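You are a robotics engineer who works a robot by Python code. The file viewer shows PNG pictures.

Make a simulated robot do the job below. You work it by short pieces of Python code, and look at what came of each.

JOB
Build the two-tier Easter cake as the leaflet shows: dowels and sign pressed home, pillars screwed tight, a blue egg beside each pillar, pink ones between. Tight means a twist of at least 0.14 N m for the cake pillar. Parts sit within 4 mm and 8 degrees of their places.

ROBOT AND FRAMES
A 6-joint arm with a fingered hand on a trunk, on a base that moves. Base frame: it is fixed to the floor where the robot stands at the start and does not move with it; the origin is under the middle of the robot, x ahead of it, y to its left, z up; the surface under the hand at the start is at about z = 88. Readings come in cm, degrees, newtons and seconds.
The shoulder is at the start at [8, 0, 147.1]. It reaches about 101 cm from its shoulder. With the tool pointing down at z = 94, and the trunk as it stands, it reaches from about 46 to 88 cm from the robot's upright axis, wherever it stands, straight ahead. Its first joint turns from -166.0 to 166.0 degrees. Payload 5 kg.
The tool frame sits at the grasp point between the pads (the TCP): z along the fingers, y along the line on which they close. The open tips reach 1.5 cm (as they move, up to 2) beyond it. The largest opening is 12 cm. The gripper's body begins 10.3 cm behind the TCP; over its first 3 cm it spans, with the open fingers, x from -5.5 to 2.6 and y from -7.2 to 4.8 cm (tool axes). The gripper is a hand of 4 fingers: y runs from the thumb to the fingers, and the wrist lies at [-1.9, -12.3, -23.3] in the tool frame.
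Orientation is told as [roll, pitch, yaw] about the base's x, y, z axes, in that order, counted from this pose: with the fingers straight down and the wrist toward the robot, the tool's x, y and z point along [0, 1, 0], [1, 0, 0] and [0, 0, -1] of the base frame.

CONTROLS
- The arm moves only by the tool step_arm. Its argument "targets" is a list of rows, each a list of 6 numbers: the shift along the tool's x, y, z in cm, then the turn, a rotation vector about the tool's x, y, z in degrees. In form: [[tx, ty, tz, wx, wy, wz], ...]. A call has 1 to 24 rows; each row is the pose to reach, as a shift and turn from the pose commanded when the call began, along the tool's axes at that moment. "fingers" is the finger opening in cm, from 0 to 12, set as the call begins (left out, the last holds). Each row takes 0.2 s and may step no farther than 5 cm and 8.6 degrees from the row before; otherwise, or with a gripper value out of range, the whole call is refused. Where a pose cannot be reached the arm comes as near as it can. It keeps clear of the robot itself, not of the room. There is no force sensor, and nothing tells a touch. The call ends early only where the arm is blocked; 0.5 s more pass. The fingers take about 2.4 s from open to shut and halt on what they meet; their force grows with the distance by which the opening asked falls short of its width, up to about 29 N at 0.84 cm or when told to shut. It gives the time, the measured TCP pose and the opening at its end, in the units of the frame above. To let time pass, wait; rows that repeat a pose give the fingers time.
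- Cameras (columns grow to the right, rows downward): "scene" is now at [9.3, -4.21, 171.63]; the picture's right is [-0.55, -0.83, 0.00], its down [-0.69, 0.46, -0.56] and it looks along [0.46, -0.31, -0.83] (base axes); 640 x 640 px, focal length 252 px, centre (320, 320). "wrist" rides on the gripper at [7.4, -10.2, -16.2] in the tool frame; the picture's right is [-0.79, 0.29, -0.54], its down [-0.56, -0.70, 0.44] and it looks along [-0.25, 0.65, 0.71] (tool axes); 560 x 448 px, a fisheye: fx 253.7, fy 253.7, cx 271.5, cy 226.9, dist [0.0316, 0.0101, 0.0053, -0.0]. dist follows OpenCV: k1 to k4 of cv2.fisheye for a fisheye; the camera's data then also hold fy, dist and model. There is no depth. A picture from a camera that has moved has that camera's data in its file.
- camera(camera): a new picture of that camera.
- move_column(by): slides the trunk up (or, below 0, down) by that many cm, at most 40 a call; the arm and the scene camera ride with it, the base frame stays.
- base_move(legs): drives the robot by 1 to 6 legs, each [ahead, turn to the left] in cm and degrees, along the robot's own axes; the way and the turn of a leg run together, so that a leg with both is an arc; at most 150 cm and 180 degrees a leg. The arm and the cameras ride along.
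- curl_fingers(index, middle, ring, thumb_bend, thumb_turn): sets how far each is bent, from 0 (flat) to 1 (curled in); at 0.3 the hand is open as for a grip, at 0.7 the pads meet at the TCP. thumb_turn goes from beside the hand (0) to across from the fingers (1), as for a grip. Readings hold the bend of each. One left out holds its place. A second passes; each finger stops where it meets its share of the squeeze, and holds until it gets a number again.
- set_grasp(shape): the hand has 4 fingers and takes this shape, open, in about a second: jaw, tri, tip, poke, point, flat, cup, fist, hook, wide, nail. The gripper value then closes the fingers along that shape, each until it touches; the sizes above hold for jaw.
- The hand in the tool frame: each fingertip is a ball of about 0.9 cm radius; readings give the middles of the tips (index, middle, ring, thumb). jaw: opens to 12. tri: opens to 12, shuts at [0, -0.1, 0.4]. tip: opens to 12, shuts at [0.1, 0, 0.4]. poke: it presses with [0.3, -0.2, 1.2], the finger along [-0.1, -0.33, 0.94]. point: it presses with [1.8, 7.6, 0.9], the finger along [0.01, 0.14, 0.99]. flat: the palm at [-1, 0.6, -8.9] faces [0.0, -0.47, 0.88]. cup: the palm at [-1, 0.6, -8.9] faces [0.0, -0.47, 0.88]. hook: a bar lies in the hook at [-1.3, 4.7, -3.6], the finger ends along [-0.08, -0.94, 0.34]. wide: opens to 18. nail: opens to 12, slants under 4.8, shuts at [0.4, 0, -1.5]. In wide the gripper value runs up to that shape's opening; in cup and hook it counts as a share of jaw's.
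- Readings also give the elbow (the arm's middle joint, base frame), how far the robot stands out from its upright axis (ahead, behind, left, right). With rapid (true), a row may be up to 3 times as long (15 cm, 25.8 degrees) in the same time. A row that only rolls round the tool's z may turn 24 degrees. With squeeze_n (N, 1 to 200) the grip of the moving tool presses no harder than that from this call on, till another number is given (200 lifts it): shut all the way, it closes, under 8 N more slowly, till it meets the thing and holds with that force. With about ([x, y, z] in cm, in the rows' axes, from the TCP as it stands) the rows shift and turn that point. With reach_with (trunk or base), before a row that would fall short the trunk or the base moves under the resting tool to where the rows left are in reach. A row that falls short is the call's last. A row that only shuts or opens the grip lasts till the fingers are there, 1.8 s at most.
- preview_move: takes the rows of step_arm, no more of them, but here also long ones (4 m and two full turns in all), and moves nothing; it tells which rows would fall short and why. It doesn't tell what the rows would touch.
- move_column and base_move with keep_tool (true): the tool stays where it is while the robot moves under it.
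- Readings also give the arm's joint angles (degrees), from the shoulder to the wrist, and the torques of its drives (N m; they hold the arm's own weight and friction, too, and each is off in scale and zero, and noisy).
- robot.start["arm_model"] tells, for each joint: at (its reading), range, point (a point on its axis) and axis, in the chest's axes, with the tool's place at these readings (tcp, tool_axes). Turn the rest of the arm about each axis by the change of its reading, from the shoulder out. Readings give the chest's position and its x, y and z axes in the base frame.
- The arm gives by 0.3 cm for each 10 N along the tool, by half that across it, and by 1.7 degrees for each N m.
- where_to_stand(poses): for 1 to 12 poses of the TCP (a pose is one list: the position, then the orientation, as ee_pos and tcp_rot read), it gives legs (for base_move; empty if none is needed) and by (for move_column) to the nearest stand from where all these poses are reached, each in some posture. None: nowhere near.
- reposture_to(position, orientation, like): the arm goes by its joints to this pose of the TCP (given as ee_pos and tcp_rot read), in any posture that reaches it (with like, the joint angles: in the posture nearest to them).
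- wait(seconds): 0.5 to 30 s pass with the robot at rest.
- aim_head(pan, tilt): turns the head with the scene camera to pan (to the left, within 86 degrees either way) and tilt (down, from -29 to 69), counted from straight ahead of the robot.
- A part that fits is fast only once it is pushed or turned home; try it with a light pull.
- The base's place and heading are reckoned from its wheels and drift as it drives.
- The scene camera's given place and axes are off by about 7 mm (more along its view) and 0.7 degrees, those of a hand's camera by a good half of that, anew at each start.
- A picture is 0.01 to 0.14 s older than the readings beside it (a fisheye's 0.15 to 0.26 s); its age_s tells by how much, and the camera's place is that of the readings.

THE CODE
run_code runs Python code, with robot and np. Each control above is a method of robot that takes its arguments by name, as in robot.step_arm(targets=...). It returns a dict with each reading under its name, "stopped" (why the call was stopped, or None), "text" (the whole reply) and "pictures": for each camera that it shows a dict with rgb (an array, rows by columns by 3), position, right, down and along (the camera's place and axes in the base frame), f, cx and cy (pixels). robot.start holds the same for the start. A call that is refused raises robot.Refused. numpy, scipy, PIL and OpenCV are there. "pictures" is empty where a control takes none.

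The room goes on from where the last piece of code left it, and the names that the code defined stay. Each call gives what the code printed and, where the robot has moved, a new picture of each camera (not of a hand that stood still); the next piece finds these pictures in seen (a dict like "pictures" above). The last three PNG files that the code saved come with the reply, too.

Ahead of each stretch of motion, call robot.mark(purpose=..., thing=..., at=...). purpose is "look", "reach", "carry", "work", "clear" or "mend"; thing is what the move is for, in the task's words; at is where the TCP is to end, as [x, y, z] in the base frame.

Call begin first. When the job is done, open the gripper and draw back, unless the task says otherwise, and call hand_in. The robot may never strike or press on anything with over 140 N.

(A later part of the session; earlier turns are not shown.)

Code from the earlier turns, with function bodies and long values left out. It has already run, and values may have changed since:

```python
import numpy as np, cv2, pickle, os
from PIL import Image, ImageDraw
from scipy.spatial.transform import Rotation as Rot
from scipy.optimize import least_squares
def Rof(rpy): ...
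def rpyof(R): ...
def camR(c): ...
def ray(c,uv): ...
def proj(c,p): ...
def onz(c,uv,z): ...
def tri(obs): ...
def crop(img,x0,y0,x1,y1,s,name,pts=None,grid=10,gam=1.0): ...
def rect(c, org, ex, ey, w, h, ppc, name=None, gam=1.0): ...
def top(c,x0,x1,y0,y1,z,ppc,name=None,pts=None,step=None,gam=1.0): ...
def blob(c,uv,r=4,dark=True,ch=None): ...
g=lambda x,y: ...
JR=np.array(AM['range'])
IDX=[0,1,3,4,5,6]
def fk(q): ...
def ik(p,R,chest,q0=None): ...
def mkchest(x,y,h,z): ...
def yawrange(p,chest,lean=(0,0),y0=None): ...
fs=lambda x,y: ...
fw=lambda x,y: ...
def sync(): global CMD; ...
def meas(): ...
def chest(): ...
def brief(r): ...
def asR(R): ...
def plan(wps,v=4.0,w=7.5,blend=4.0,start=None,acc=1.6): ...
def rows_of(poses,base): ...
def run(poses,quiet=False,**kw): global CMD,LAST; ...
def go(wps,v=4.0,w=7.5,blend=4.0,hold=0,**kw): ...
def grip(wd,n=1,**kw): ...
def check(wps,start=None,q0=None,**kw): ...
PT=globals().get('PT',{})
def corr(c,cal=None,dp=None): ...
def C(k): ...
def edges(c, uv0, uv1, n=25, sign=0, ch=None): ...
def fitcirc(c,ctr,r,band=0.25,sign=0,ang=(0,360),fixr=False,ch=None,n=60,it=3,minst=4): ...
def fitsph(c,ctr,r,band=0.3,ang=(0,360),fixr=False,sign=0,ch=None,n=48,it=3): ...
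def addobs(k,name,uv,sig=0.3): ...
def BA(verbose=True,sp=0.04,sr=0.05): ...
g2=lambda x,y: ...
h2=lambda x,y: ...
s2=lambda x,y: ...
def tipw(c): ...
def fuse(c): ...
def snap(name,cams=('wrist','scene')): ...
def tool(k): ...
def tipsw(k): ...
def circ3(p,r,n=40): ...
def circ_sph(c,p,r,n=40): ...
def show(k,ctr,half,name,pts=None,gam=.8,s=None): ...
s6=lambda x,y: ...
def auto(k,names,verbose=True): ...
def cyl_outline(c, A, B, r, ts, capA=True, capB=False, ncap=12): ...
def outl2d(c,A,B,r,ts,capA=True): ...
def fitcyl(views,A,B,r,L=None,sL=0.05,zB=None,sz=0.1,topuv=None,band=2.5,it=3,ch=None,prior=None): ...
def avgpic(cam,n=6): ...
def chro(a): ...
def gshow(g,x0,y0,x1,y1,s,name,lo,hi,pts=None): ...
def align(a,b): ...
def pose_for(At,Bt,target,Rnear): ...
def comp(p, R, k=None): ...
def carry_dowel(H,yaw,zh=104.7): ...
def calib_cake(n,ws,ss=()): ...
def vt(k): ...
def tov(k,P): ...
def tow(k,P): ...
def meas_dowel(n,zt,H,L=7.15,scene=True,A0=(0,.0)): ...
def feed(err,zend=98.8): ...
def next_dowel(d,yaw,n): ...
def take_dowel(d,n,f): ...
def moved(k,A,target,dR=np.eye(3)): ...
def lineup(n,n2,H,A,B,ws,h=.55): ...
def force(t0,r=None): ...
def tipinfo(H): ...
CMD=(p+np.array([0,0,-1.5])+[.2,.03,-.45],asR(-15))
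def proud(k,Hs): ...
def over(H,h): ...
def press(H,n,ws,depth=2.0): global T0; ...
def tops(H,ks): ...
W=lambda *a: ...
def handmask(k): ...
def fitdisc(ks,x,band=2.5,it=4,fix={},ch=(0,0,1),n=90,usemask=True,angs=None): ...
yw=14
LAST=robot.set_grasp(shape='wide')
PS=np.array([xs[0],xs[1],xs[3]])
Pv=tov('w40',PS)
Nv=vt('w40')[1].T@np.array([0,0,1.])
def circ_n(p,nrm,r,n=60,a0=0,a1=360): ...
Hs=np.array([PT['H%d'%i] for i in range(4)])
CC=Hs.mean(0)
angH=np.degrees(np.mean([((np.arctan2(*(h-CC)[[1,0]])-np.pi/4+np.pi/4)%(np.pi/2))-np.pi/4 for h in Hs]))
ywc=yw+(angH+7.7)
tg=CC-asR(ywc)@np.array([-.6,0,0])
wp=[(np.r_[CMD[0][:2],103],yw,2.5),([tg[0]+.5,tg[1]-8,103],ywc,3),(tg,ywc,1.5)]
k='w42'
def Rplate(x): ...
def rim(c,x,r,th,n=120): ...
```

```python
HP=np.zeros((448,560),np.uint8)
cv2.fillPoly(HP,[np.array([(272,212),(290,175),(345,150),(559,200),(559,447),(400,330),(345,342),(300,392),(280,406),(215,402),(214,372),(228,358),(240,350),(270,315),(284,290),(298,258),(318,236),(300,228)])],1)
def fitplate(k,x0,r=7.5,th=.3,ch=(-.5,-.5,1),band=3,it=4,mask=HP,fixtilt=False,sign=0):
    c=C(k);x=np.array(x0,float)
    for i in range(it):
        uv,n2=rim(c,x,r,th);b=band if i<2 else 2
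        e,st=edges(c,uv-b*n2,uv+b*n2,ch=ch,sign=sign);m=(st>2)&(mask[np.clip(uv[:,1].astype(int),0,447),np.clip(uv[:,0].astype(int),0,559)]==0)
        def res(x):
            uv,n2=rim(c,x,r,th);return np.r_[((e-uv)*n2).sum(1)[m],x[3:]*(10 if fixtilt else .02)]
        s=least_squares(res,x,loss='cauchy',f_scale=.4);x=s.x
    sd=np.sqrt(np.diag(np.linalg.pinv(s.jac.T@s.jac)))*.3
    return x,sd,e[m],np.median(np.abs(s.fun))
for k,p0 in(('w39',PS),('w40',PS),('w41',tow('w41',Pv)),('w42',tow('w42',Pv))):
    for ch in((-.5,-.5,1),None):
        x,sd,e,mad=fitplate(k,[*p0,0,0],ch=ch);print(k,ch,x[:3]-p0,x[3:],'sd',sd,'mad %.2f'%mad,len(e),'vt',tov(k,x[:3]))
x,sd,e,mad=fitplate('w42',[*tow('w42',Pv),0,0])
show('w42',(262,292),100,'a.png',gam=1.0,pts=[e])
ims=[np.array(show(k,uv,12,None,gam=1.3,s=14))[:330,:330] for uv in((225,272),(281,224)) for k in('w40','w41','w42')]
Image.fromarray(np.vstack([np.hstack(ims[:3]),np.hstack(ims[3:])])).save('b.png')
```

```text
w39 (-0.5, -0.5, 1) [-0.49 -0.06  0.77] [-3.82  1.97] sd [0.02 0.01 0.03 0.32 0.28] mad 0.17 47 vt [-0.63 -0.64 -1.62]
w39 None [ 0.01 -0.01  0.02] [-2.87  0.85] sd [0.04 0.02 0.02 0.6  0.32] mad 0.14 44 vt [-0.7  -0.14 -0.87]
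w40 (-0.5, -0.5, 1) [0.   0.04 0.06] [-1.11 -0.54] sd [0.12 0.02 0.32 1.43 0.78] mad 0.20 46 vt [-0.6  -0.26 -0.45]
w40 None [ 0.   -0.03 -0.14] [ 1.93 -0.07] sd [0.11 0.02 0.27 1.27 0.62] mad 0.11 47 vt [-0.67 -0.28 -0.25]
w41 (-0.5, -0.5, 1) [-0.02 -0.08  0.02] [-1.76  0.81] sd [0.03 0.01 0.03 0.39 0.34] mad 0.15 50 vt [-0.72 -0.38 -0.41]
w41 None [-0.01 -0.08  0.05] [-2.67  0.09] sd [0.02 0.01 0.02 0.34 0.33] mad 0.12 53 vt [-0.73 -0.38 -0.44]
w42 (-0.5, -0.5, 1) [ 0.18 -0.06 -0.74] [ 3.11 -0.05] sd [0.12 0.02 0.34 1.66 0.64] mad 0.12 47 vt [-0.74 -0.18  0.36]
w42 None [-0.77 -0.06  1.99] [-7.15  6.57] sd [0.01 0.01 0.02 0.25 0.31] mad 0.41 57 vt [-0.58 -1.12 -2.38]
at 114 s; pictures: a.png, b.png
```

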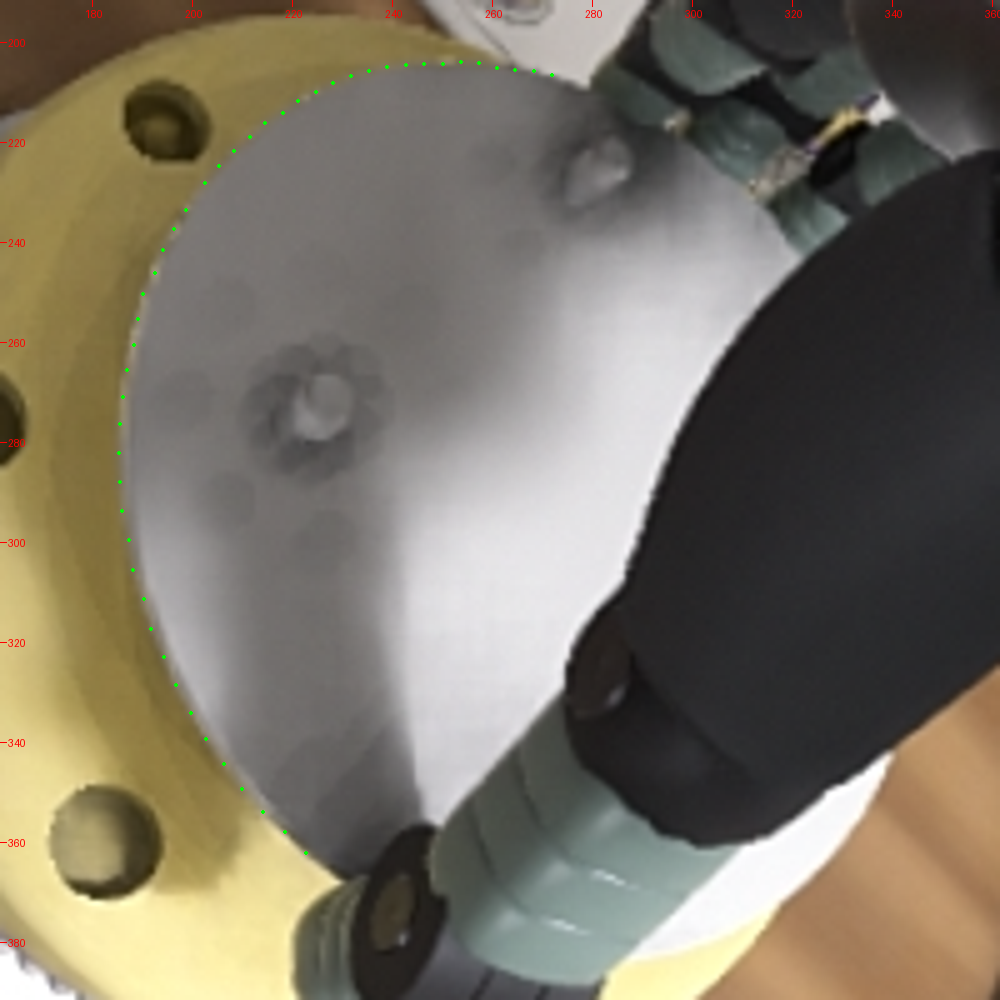

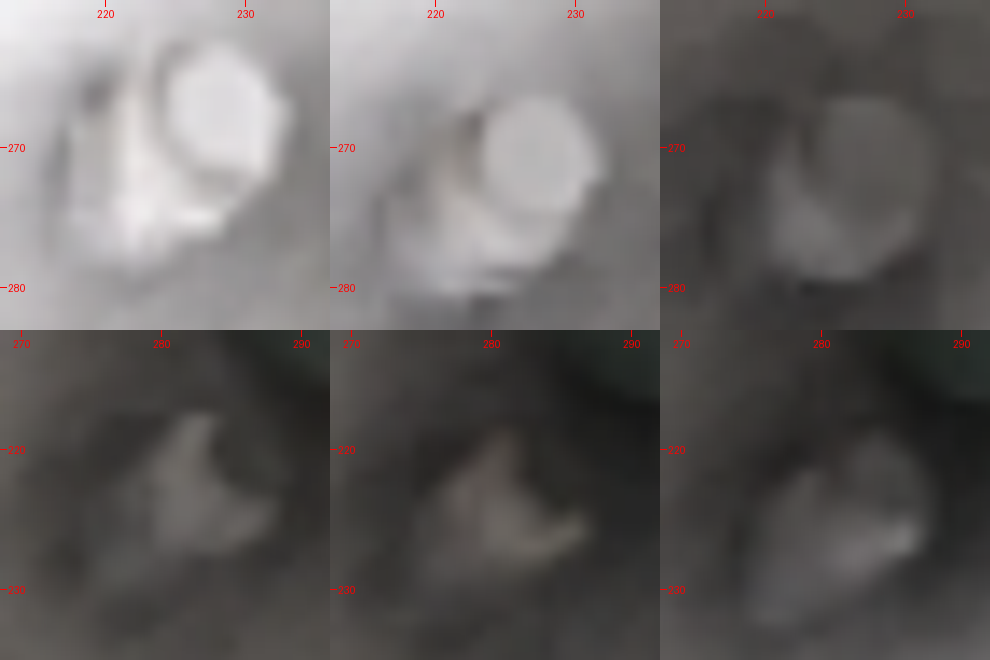

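```python
HP=np.zeros((448,560),np.uint8)
cv2.fillPoly(HP,[np.array([(274,212),(290,175),(345,150),(559,200),(559,447),(400,310),(345,340),(326,355),(305,365),(293,384),(282,406),(215,402),(214,372),(228,360),(240,350),(270,315),(284,290),(298,258),(318,236),(300,228)])],1)
for k,p0 in(('w39',PS),('w40',PS),('w41',tow('w41',Pv)),('w42',tow('w42',Pv))):
    for ch in((-.5,-.5,1),(0,0,1)):
        x,sd,e,mad=fitplate(k,[*p0,0,0],ch=ch,band=2.5);print(k,ch,x[:3]-p0,x[3:],'sd',sd,'mad %.2f'%mad,len(e),'vt',tov(k,x[:3]),'n',vt(k)[1].T@Rplate(x)[:,2]*57.3)
# stud tops
for k,u1,u2 in(('w40',(228.3,267.2),(286.2,220.0)),('w41',(227.2,270.4),(284.6,221.6)),('w42',(227.2,270.8),(284.4,222.5))):
    c=C(k);p0=PS if k=='w40' else tow(k,Pv)
    f1=fitcirc(c,onz(c,u1,p0[2]+1),.3,band=.12,it=3);print(k,f1['uv'],f1['r'],f1['mad'])
    if k=='w40':
        for h in(.9,1.0,1.1,1.2):
            print(h,[ (np.round(np.linalg.norm((onz(c,u,PS[2]+h)-PS)[:2]),2),np.round(np.degrees(np.arctan2(*(onz(c,u,PS[2]+h)-PS)[[1,0]])),1)) for u in(f1['uv'],u2)])
c=C('w38');f1=fitcirc(c,onz(c,(185.3,297.8),PS[2]+1),.3,band=.12,it=3)
for h in(.9,1.0,1.1,1.2):
    print(h,[ (np.round(np.linalg.norm((onz(c,u,PS[2]+h)-PS)[:2]),2),np.round(np.degrees(np.arctan2(*(onz(c,u,PS[2]+h)-PS)[[1,0]])),1)) for u in(f1['uv'],(232.5,352))])
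```

```text
w39 (-0.5, -0.5, 1) [-0.48 -0.06  0.72] [-3.46  1.94] sd [0.03 0.01 0.04 0.39 0.39] mad 0.14 43 vt [-0.63 -0.63 -1.57] n [  2.78   2.67 -57.17]
w39 (0, 0, 1) [-0.4  -0.09  0.44] [-1.84  1.21] sd [0.03 0.01 0.02 0.44 0.37] mad 0.18 56 vt [-0.69 -0.56 -1.29] n [  1.39   1.56 -57.26]
w40 (-0.5, -0.5, 1) [0.   0.04 0.05] [-1.1  -0.57] sd [0.12 0.02 0.32 1.43 0.77] mad 0.19 46 vt [-0.6  -0.26 -0.44] n [  0.98   0.28 -57.29]
w40 (0, 0, 1) [ 0.   -0.03 -0.13] [ 1.92 -0.08] sd [0.11 0.02 0.27 1.27 0.62] mad 0.10 47 vt [-0.67 -0.28 -0.26] n [ -2.06   0.   -57.26]
w41 (-0.5, -0.5, 1) [-0.02 -0.08  0.02] [-1.77  0.81] sd [0.03 0.01 0.03 0.38 0.34] mad 0.15 50 vt [-0.72 -0.38 -0.41] n [  1.33   1.21 -57.27]
w41 (0, 0, 1) [-0.02 -0.09  0.05] [-2.56  0.28] sd [0.02 0.01 0.02 0.34 0.34] mad 0.11 53 vt [-0.73 -0.39 -0.44] n [  2.22   0.89 -57.25]
w42 (-0.5, -0.5, 1) [ 0.19 -0.06 -0.75] [ 3.16 -0.05] sd [0.12 0.02 0.34 1.65 0.63] mad 0.13 47 vt [-0.74 -0.17  0.37] n [ -3.27  -0.69 -57.2 ]
w42 (0, 0, 1) [-0.08 -0.07  0.07] [-0.4   1.23] sd [0.03 0.01 0.06 0.55 0.37] mad 0.27 46 vt [-0.71 -0.44 -0.46] n [  0.01   1.2  -57.29]
w40 [228.74 267.53] 0.3030804669224628 0.012590298270498845
0.9 [(np.float64(4.87), np.float64(125.1)), (np.float64(5.59), np.float64(33.1))]
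1.0 [(np.float64(4.91), np.float64(125.6)), (np.float64(5.51), np.float64(33.9))]
1.1 [(np.float64(4.96), np.float64(126.1)), (np.float64(5.42), np.float64(34.7))]
1.2 [(np.float64(5.0), np.float64(126.6)), (np.float64(5.34), np.float64(35.5))]
w41 [227.56 270.61] 0.2951374656412977 0.008488359821464259
w42 [227.44 271.34] 0.3530439030026699 0.013517336343652875
0.9 [(np.float64(5.05), np.float64(126.7)), (np.float64(5.16), np.float64(-140.7))]
1.0 [(np.float64(5.08), np.float64(127.0)), (np.float64(5.17), np.float64(-141.2))]
1.1 [(np.float64(5.1), np.float64(127.2)), (np.float64(5.17), np.float64(-141.7))]
1.2 [(np.float64(5.13), np.float64(127.5)), (np.float64(5.17), np.float64(-142.2))]
at 114 s; pictures: none, as the robot has not moved
```

```python
for k,p0 in(('w39',PS),('w40',PS),('w41',tow('w41',Pv)),('w42',tow('w42',Pv))):
    for ch in((-.5,-.5,1),(0,0,1),None):
        x,sd,e,mad=fitplate(k,[*p0,0,0],ch=ch,band=2.5,mask=HP);print(k,ch,x[:3]-p0,x[3:],'sd',sd,'mad %.2f'%mad,len(e),'vt',tov(k,x[:3]),'n',vt(k)[1].T@Rplate(x)[:,2]*57.3)
x,sd,e,mad=fitplate('w42',[*tow('w42',Pv),0,0],mask=HP,band=2.5)
show('w42',(262,292),100,'a.png',gam=1.0,pts=[e])
x0,sd,e,mad=fitplate('w40',[*PS,0,0],mask=HP,band=2.5)
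show('w40',(262,292),100,'b.png',gam=1.0,pts=[e])
```

```text
w39 (-0.5, -0.5, 1) [-0.17 -0.03 -0.16] [0.5  0.31] sd [0.02 0.01 0.01 0.35 0.27] mad 0.16 56 vt [-0.68 -0.32 -0.69] n [ -0.66   0.11 -57.3 ]
w39 (0, 0, 1) [-0.16 -0.06 -0.18] [ 0.35 -0.13] sd [0.02 0.01 0.02 0.39 0.3 ] mad 0.14 56 vt [-0.71 -0.32 -0.67] n [ -0.4   -0.28 -57.3 ]
w39 None [-0.16 -0.06 -0.18] [ 0.3  -0.16] sd [0.02 0.01 0.01 0.32 0.28] mad 0.14 55 vt [-0.71 -0.32 -0.67] n [ -0.35  -0.29 -57.3 ]
w40 (-0.5, -0.5, 1) [-0.06  0.03  0.11] [-0.42  0.16] sd [0.01 0.01 0.01 0.26 0.23] mad 0.15 60 vt [-0.6  -0.32 -0.5 ] n [  0.15   0.81 -57.29]
w40 (0, 0, 1) [-0.05 -0.04  0.12] [-0.05 -0.27] sd [0.01 0.01 0.01 0.26 0.27] mad 0.14 60 vt [-0.66 -0.33 -0.5 ] n [ -0.1   0.3 -57.3]
w40 None [-0.05 -0.04  0.12] [-0.09 -0.3 ] sd [0.01 0.01 0.01 0.27 0.28] mad 0.15 60 vt [-0.66 -0.33 -0.51] n [ -0.06   0.28 -57.3 ]
w41 (-0.5, -0.5, 1) [-0.03 -0.08  0.04] [-1.81  0.89] sd [0.01 0.01 0.02 0.27 0.24] mad 0.15 60 vt [-0.72 -0.39 -0.43] n [  1.34   1.3  -57.27]
w41 (0, 0, 1) [-0.01 -0.08  0.05] [-2.71  0.15] sd [0.01 0.01 0.01 0.19 0.23] mad 0.10 63 vt [-0.73 -0.38 -0.44] n [  2.39   0.79 -57.24]
w41 None [-0.01 -0.08  0.05] [-2.7   0.06] sd [0.01 0.01 0.01 0.19 0.22] mad 0.10 63 vt [-0.73 -0.38 -0.44] n [  2.41   0.71 -57.24]
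w42 (-0.5, -0.5, 1) [-0.06 -0.09  0.  ] [-0.6   0.92] sd [0.01 0.01 0.01 0.21 0.22] mad 0.12 62 vt [-0.72 -0.42 -0.39] n [  0.26   0.93 -57.29]
w42 (0, 0, 1) [-0.07 -0.07  0.05] [-0.59  0.93] sd [0.01 0.01 0.02 0.23 0.25] mad 0.20 62 vt [-0.71 -0.43 -0.44] n [  0.25   0.94 -57.29]
w42 None [-0.06 -0.07  0.04] [-0.68  1.05] sd [0.01 0.01 0.02 0.23 0.25] mad 0.22 60 vt [-0.71 -0.42 -0.43] n [  0.32   1.08 -57.29]
at 114 s; pictures: a.png, b.png
```

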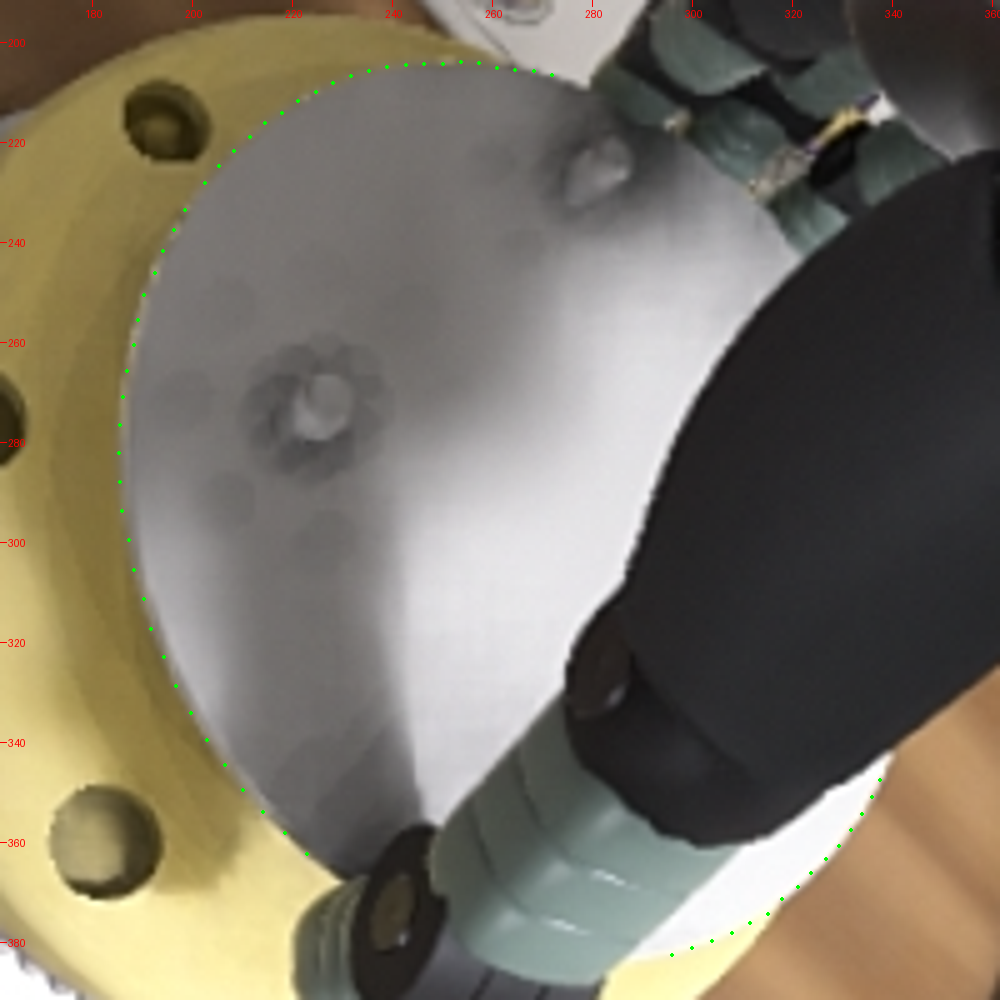

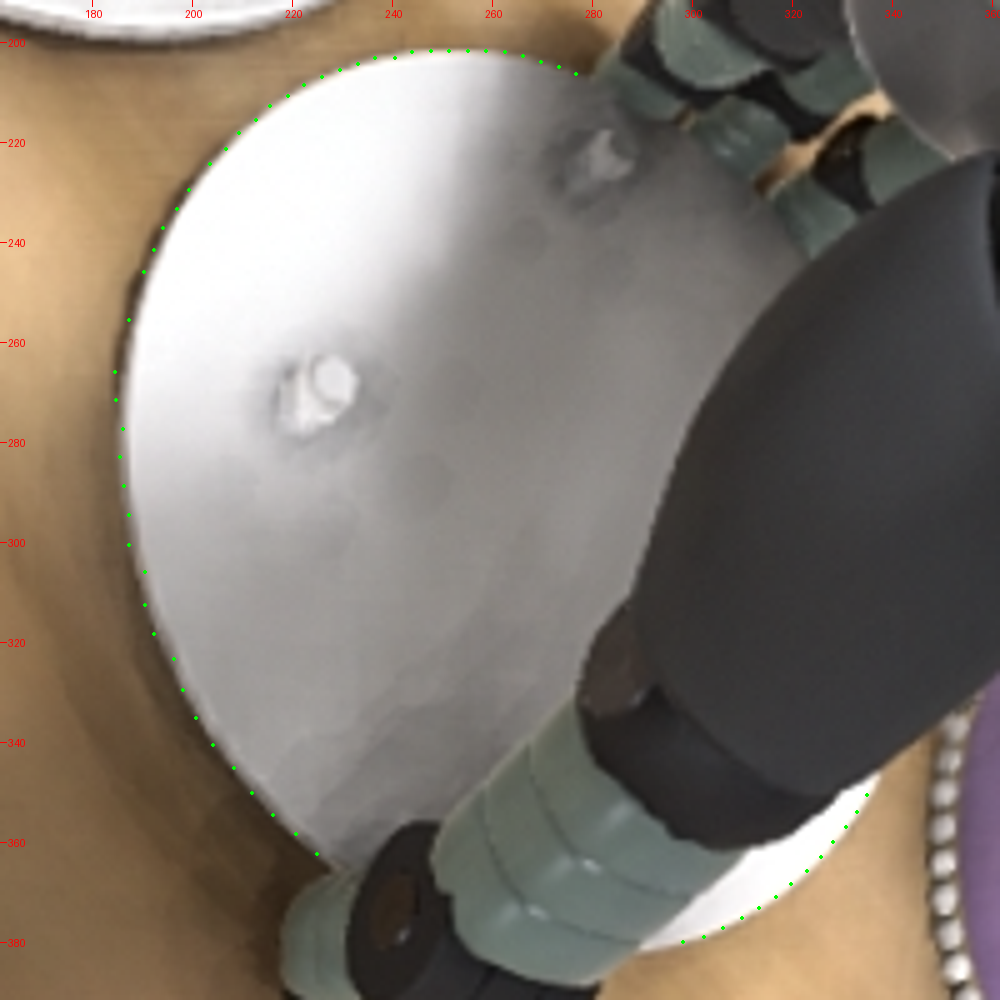

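```python
def studw(x,ang,h,i):
    a=np.radians(ang+45+90*i);return x[:3]+Rplate(x)@np.array([5.11*np.cos(a),5.11*np.sin(a),h])
def fitplate2(k,x0,ang0,studs,h=None,ch=(-.5,-.5,1),ts=.02):
    c=C(k);x,sd,e,mad=fitplate(k,x0,ch=ch,band=2.5,mask=HP)
    uv,n2=rim(c,x,7.5,.3);idx=[np.argmin(np.linalg.norm(uv-p,axis=1)) for p in e]
    def res(y):
        uv,n2=rim(c,y[:5],7.5,.3);o=[((e-uv[idx])*n2[idx]).sum(1)/.5]
        for i,u,sg in studs:o.append((proj(c,studw(y,y[5],y[6],i))-u)/sg)
        o.append([(y[6]-(h or 1.1))/(.005 if h else 1)]);o.append(y[3:5]*ts);return np.concatenate(o)
    s=least_squares(res,np.r_[x,ang0,1.1]);sd=np.sqrt(np.diag(np.linalg.pinv(s.jac.T@s.jac)))
    return s.x,sd,s.fun[len(e):]
c=C('w39');f1=fitcirc(c,onz(c,(230.3,266.6),PS[2]+1),.3,band=.12,it=3);print(f1['uv'],f1['r'],f1['mad'])
ims=[np.array(show(k,uv,12,None,gam=1.3,s=14))[:330,:330] for k,uv in(('w39',(227,270)),('w39',(283,222)))]
Image.fromarray(np.hstack(ims)).save('a.png')
for ch in((-.5,-.5,1),(0,0,1)):
    print('w39',*fitplate2('w39',[*PS,0,0],-7.7,[(1,f1['uv'],.2)],ch=ch,ts=10))
    print('w40',*fitplate2('w40',[*PS,0,0],-7.7,[(1,(228.7,267.5),.2),(0,(286.2,220.),.5)],ch=ch,ts=10))
    for h in(1.1,1.2):
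        print('w41',*fitplate2('w41',[*tow('w41',Pv),0,0],-7.7,[(1,(227.56,270.6),.2),(0,(284.6,221.6),.5)],h=h,ch=ch))
        print('w42',*fitplate2('w42',[*tow('w42',Pv),0,0],-12,[(1,(227.4,271.),.25),(0,(284.4,222.5),.4)],h=h,ch=ch))
print([rpyof(vt(k)[1]) for k in('w39','w40','w41','w42')])
```

```text
[230.75 267.01] 0.2993403125502646 0.010033736724226944
w39 [ 64.42 -62.58  90.86  -0.     0.05  -7.23   1.42] [0.01 0.01 0.02 0.09 0.09 0.24 0.04] [-0.01 -0.    0.32 -0.02  0.49]
w40 [ 64.51 -62.55  91.11  -0.06   0.08  -7.18   1.43] [0.01 0.01 0.02 0.09 0.09 0.22 0.03] [ 0.02  0.03  0.09  0.13  0.33 -0.59  0.77]
w41 [ 64.5  -62.63  94.34  -1.15   1.27  -7.64   1.1 ] [0.01 0.01 0.02 0.22 0.24 0.2  0.  ] [-2.9   0.04 -1.09  4.71  0.79 -0.02  0.03]
w42 [ 60.01 -11.06 100.41  -0.35   1.04 -11.72   1.1 ] [0.01 0.01 0.02 0.22 0.24 0.21 0.  ] [-1.89  0.21 -0.63  4.02  0.58 -0.01  0.02]
w41 [ 64.51 -62.62  94.33  -1.47   1.08  -7.24   1.2 ] [0.01 0.01 0.02 0.22 0.24 0.2  0.  ] [-1.53  0.05 -0.72  3.26  0.47 -0.03  0.02]
w42 [ 60.02 -11.05 100.39  -0.59   0.95 -11.34   1.2 ] [0.01 0.01 0.02 0.22 0.24 0.21 0.  ] [-0.48  0.24 -0.13  2.4   0.26 -0.01  0.02]
w39 [ 64.42 -62.62  90.85   0.06  -0.04  -7.83   1.36] [0.01 0.01 0.02 0.09 0.09 0.24 0.04] [-0.01 -0.    0.26  0.62 -0.42]
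w40 [ 64.52 -62.6   91.12   0.02  -0.01  -7.78   1.32] [0.01 0.01 0.02 0.09 0.09 0.22 0.03] [ 0.62  0.44  0.93  2.02  0.22  0.17 -0.13]
w41 [ 64.5  -62.64  94.36  -1.69   0.85  -7.83   1.1 ] [0.01 0.01 0.02 0.2  0.24 0.2  0.  ] [-4.47  0.13 -0.56  4.68  0.98 -0.03  0.02]
w42 [ 60.   -11.05 100.46  -0.38   1.06 -11.55   1.1 ] [0.01 0.01 0.02 0.22 0.23 0.2  0.  ] [-1.37  0.21 -0.43  3.26  0.45 -0.01  0.02]
w41 [ 64.51 -62.63  94.35  -1.97   0.7   -7.44   1.2 ] [0.01 0.01 0.02 0.2  0.24 0.2  0.  ] [-3.05  0.15 -0.24  3.27  0.67 -0.04  0.01]
w42 [ 60.01 -11.05 100.44  -0.63   0.96 -11.18   1.2 ] [0.01 0.01 0.02 0.22 0.23 0.21 0.  ] [ 0.04  0.24  0.08  1.64  0.13 -0.01  0.02]
[array([-0.1 ,  0.06, 14.21]), array([-0.22, -0.55, 14.27]), array([-0.19,  0.01, 14.22]), array([-0.17,  0.08, 10.1 ])]
at 114 s; pictures: a.png
```

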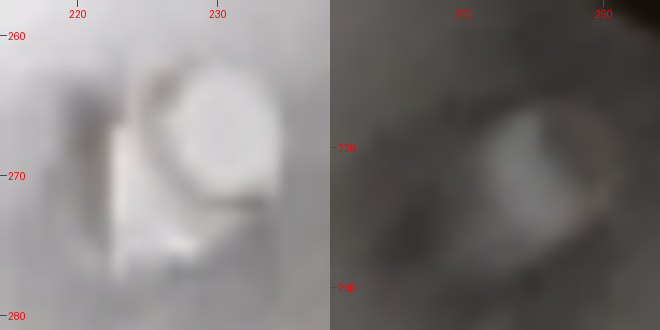

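```python
def plate_state(k,x0,a0,u1,u2):
    ys=[fitplate2(k,x0,a0,[(1,u1,.25),(0,u2,.4)],h=hh,ch=ch)[0] for ch,hh in(((-.5,-.5,1),1.42),((0,0,1),1.35))]
    print(ys);return np.mean(ys,0)
y=plate_state('w42',[*tow('w42',Pv),0,0],-12,(227.4,271.),(284.4,222.5))
dR=Rot.from_euler('z',angH-(y[5]-.2),degrees=True).as_matrix()@Rplate(y).T
Pv2=tov('w42',y[:3])
go([moved('w42',y[:3],[CC[0],CC[1],98.7],dR)],v=1,w=2,hold=1)
snap('43',('wrist',));auto('w43',['E4','E5','E6'],verbose=False);BA(False)
Hs=np.array([PT['H%d'%i] for i in range(4)]);CC=Hs.mean(0)
print(tow('w43',Pv2)-CC)
y=plate_state('w43',[*tow('w43',Pv2),0,0],-12,(227.4,271.),(284.4,222.5));print(y[:3]-CC,y[3:])
k='w43';ims=[np.array(show(k,uv,12,None,gam=1,s=20,pts=[[u]]))[:470,:470] for uv,u in(((225,272),(227.4,271.)),((281,224),(284.4,222.5)))]
Image.fromarray(np.hstack(ims)).save('a.png')
```

```text
[array([ 60.04, -11.05, 100.36,  -1.17,   0.67, -10.55,   1.42]), array([ 60.02, -11.04, 100.42,  -1.02,   0.77, -10.64,   1.35])]
t 115.4 pos [60.62, -9.67, 98.32] rot [0.7, -1.0, 9.0] w 13.96 q [-34.4, 20.1, 0.0, 95.6, -10.8, -79.2, 17.1] stop None
chi2 275.6 dof 501
wrist [ 0.05 -0.01  0.11  0.08  0.03 -0.35] +- [0.05 0.05 0.05 0.06 0.05 0.04]
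scene [ 0.15 -0.16 -0.66 -0.98 -0.18  0.35] +- [0.24 0.24 0.11 0.15 0.14 0.06]
[0.13 0.24 2.11]
[array([ 60.46, -10.42,  98.69,  -0.43,  -0.46, -11.42,   1.42]), array([ 60.44, -10.41,  98.71,  -0.27,  -0.2 , -11.68,   1.35])]
[0.13 0.23 2.11] [ -0.35  -0.33 -11.55   1.38]
at 115 s; pictures: scene, wrist, a.png
```

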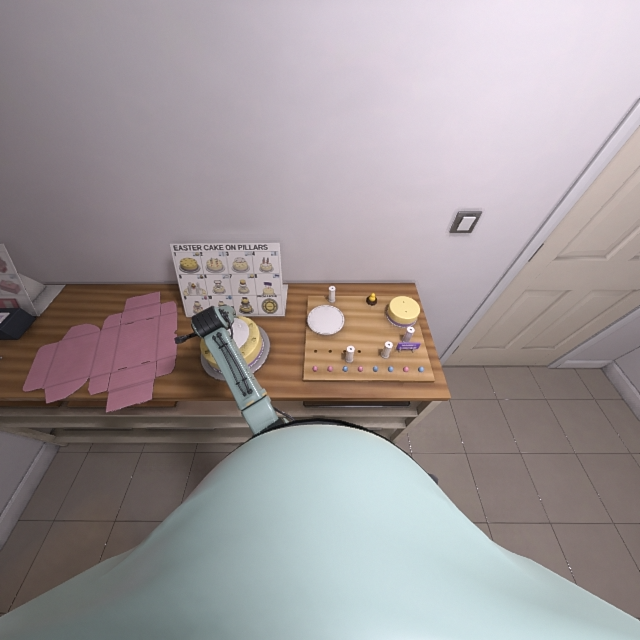

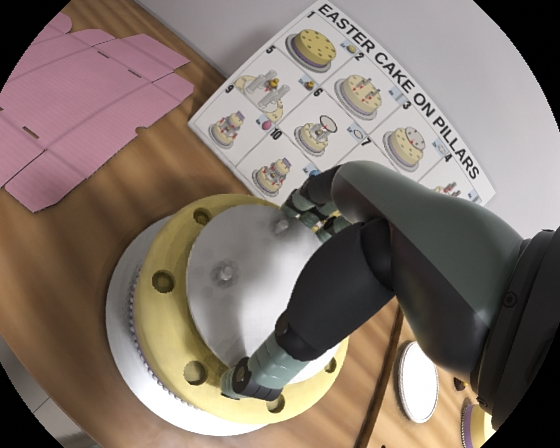

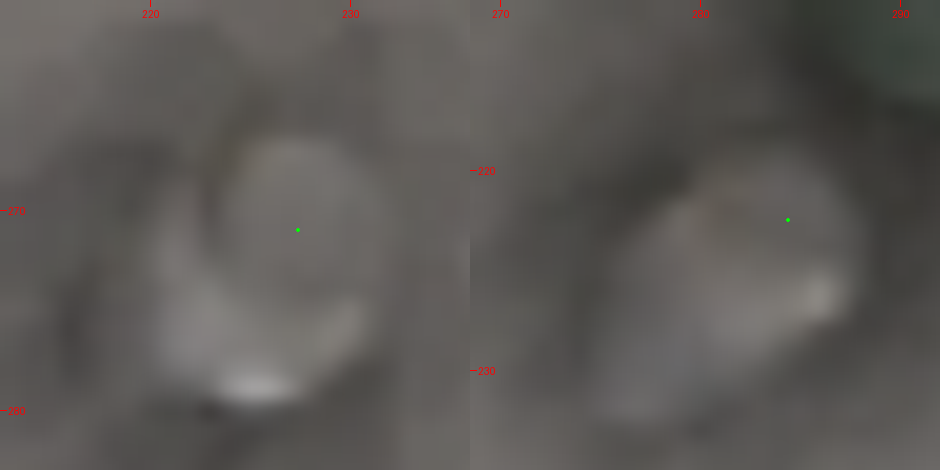

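```python
dR=Rot.from_euler('z',-.15,degrees=True).as_matrix()
go([moved('w43',y[:3],[CC[0],CC[1],98.55],dR)],v=.5,w=2,hold=1)
def remeas(n):
    global CC
    snap(n,('wrist',));k='w'+n;auto(k,['E4','E5','E6'],verbose=False);BA(False)
    CC=np.mean([PT['H%d'%i] for i in range(4)],0)
    y=plate_state(k,[*tow(k,Pv2),0,0],-12,(227.4,271.),(284.4,222.5));print(y[:3]-CC,y[3:],'vt',tov(k,y[:3]));return y
y=remeas('44')
```

```text
t 115.9 pos [60.44, -9.89, 98.23] rot [0.7, -1.0, 8.5] w 13.96 q [-34.4, 19.8, 0.0, 95.8, -11.1, -79.2, 17.6] stop None
chi2 286.4 dof 507
wrist [ 0.08 -0.03  0.13  0.08  0.02 -0.36] +- [0.05 0.05 0.05 0.06 0.05 0.04]
scene [ 0.18 -0.22 -0.62 -1.   -0.18  0.34] +- [0.24 0.24 0.11 0.15 0.14 0.06]
[array([ 60.44, -10.67,  98.62,  -0.43,  -0.72, -11.92,   1.42]), array([ 60.41, -10.65,  98.63,  -0.25,  -0.16, -12.1 ,   1.35])]
[0.07 0.02 2.02] [ -0.34  -0.44 -12.01   1.38] vt [-0.72 -0.4  -0.39]
at 116 s; pictures: scene, wrist
```

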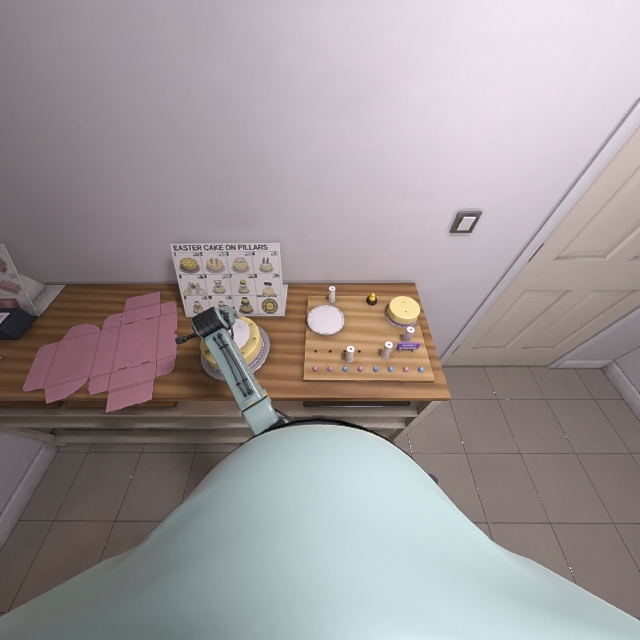

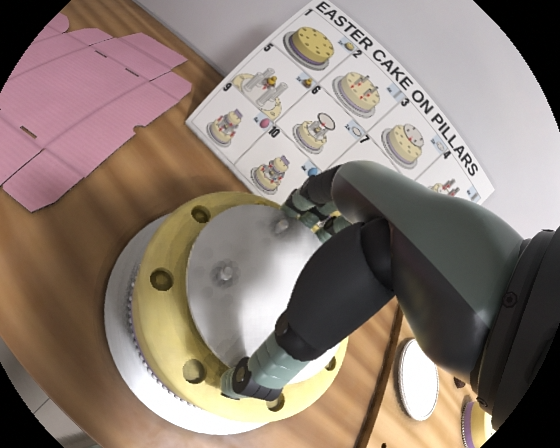

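```python
T0=LAST['joint torques']
go([(CMD[0]+[-.05,-.01,-.72],CMD[1])],v=.25,hold=1);print(force(T0),LAST['fingertips'])
y=remeas('45')
```

```text
t 117.0 pos [60.51, -9.92, 97.39] rot [0.7, -1.0, 8.5] w 14.12 q [-34.4, 19.4, 0.0, 95.2, -11.2, -78.2, 17.8] stop None
[ 0.27 -1.04  1.12] [[0.83, 7.86, -0.1], [-1.41, 7.98, -0.06], [-3.43, 7.51, -0.28], [0.12, -8.23, -0.57]]
chi2 288.0 dof 513
wrist [ 0.07 -0.03  0.13  0.08  0.02 -0.35] +- [0.05 0.05 0.05 0.06 0.05 0.04]
scene [ 0.17 -0.2  -0.63 -0.99 -0.18  0.35] +- [0.24 0.24 0.11 0.15 0.14 0.06]
[array([ 60.34, -10.69,  97.86,  -0.51,  -0.67, -11.9 ,   1.42]), array([ 60.32, -10.68,  97.87,  -0.41,  -0.07, -12.04,   1.35])]
[-0.02 -0.02  1.26] [ -0.46  -0.37 -11.97   1.38] vt [-0.75 -0.38 -0.39]
at 117 s; pictures: scene, wrist
```

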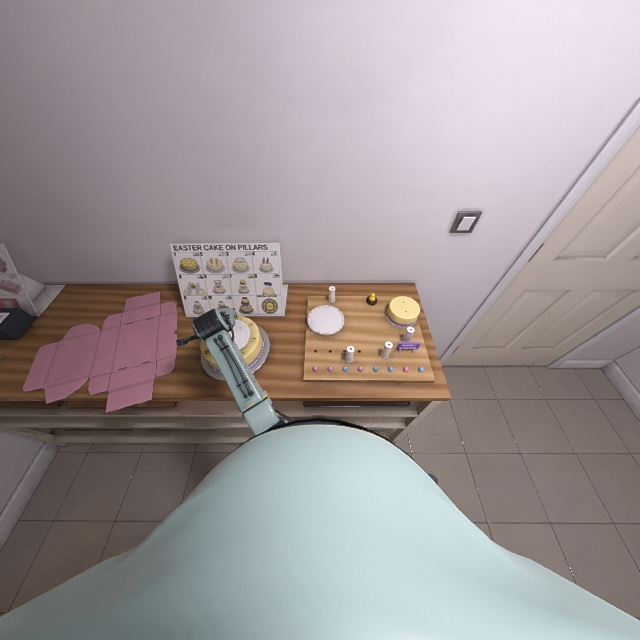

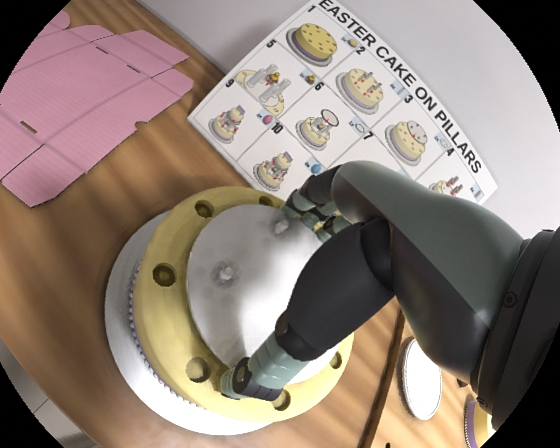

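```python
robot.mark(purpose="clear",thing="plate with studs",at=list(CMD[0]+[0,0,7]))
grip(16.2,n=2)
go([(CMD[0]+[0,0,7],CMD[1])],v=3,hold=1)
snap('46');k='w46';auto(k,['E4','E5','E6','E7','E0'],verbose=False);BA(False)
CC=np.mean([PT['H%d'%i] for i in range(4)],0)
hm=handmask(k).astype(np.uint8)
HP2=np.zeros((448,560),np.uint8);cv2.fillPoly(HP2,[np.array([(290,175),(345,150),(559,200),(559,447),(400,310),(345,340),(300,385),(245,428),(215,415),(214,385),(240,350),(275,322),(292,290),(305,258),(330,232),(300,215)])],1)
for ch in((-.5,-.5,1),(0,0,1)):
    x,sd,e,mad=fitplate(k,[*CC[:2],97.2,0,0],ch=ch,mask=HP2);print(x[:3]-CC,x[3:],mad,len(e))
show(k,CC,100,'a.png',gam=1,pts=[e]+[[studw(x,angH,1.38,i)] for i in range(4)])
```

```text
t 118.6 pos [60.52, -9.91, 97.38] rot [0.7, -1.0, 8.5] w 16.29 q [-34.5, 19.4, 0.0, 95.1, -11.2, -78.2, 17.9] stop None
t 119.8 pos [60.33, -9.73, 104.48] rot [0.7, -1.0, 8.5] w 16.29 q [-34.6, 23.3, 0.0, 101.7, -11.1, -88.5, 16.0] stop None
chi2 295.6 dof 523
wrist [ 0.08 -0.02  0.12  0.09  0.03 -0.35] +- [0.05 0.05 0.05 0.06 0.05 0.04]
scene [ 0.18 -0.18 -0.64 -0.98 -0.18  0.34] +- [0.24 0.24 0.1  0.15 0.14 0.06]
[-0.12 -0.02  0.95] [0.13 0.69] 0.15516474173042583 77
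[-0.05 -0.    0.8 ] [-0.8  0.5] 0.13389580043350172 77
at 120 s; pictures: scene, wrist, a.png
```

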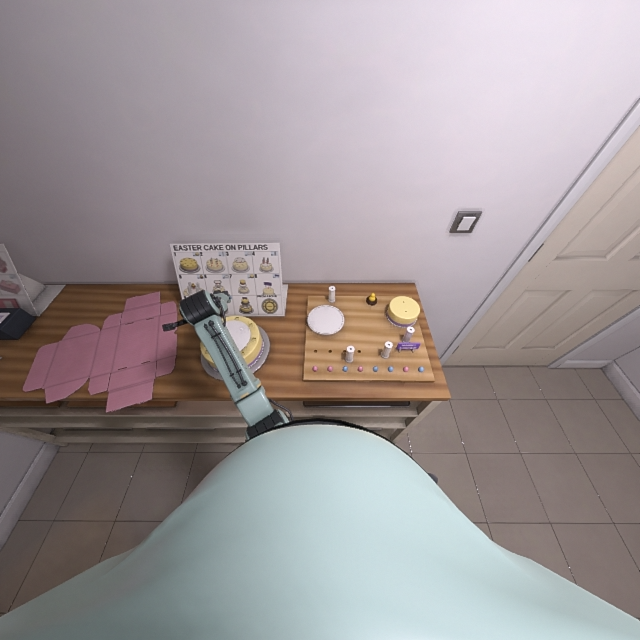

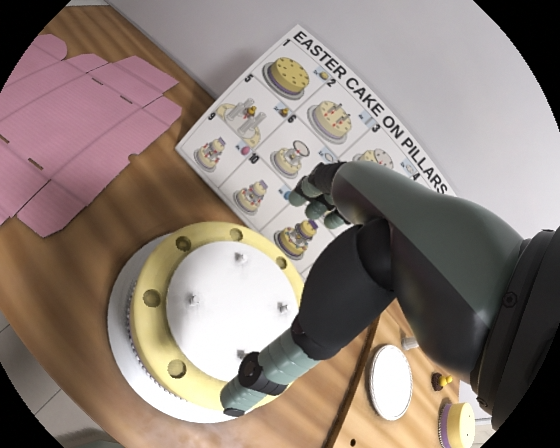

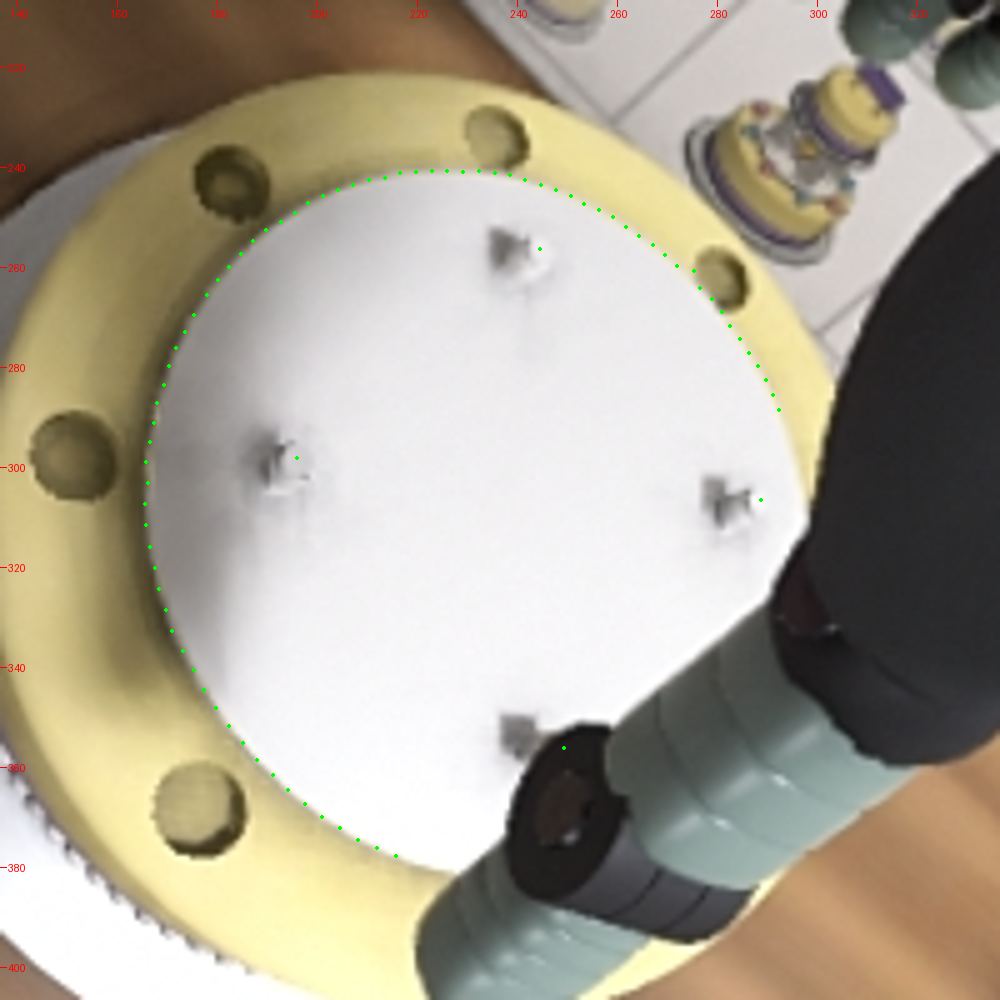

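```python
cp,cR=chest()
def yr(p,H):
    ch=(np.array([cp[0],cp[1],H]),cR);sh=cp+cR@np.array([8,0,0]);az=np.degrees(np.arctan2(p[1]-sh[1],p[0]-sh[0]))
    q,e,pts=ik(p,asR(az),ch,np.array([-az-7,20,0,100,0,-85,0]));out=[]
    if e>.05: return None
    for sg in(-1,1):
        qq=q.copy();last=0
        for d in range(5,200,5):
            q2,e,pts=ik(p,asR(az+sg*d),ch,qq)
            if e>0.05 or np.abs(q2-qq).max()>14 or np.minimum(q2-JR[:,0],JR[:,1]-q2)[IDX].min()<3 or q2[3]<25: break
            qq=q2;last=sg*d
        out.append(int(round(az+last)))
    return out
for H in(147,151,156):
    print(H,[yr([*PT['H%d'%i][:2],104],H) for i in range(4)],[yr([*PT[n][:2],96],H) for n in('pA','pB','pC','pD')],'chick',yr([76,-67.9,91],H),'cake',yr([66.7,-77.9,92.5],H))
def onx(k,uv,x):
    p,R=vt(k);c=C(k);o=R.T@(c['position']-p);d=R.T@ray(c,uv)[0];return o+d*(x-o[0])/d[0]
for uv in((254.5,313),(283,312),(372,262)): print('thumb',onx('w2',uv,1.0))
for uv in((268,232),(290,202)): print('index',onx('w2',uv,2.0))
show('w20',PT['pA']-[0,0,3],50,'a.png',gam=1.3)
show('w16',PT['pD']-[0,0,3.5],40,'b.png',gam=1.3)
show('w20',PT['pB']-[0,0,3.5],45,'c.png',gam=1.3)
```

```text
147 [[-90, 120], [-65, 120], [-46, 99], [-50, 120]] [[-94, 61], [-118, 62], [-153, 57], [-66, 24]] chick [-53, -13] cake [-88, 7]
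151 [[-85, 115], [-75, 135], [-56, 114], [-60, 155]] [[-104, 71], [-128, 77], [-143, 47], [-56, 14]] chick None cake [-78, -3]
156 [[-75, 105], [-100, 120], [-71, 134], [-100, 140]] [[-119, 91], [-183, 97], [-133, 37], [-36, -6]] chick None cake [-53, -33]
thumb [ 1.   -3.94 -1.35]
thumb [ 1.   -4.61 -4.93]
thumb [  1.    -3.73 -10.75]
index [ 2.    3.4  -0.42]
index [ 2.    5.59 -2.67]
at 120 s; pictures: a.png, b.png, c.png
```

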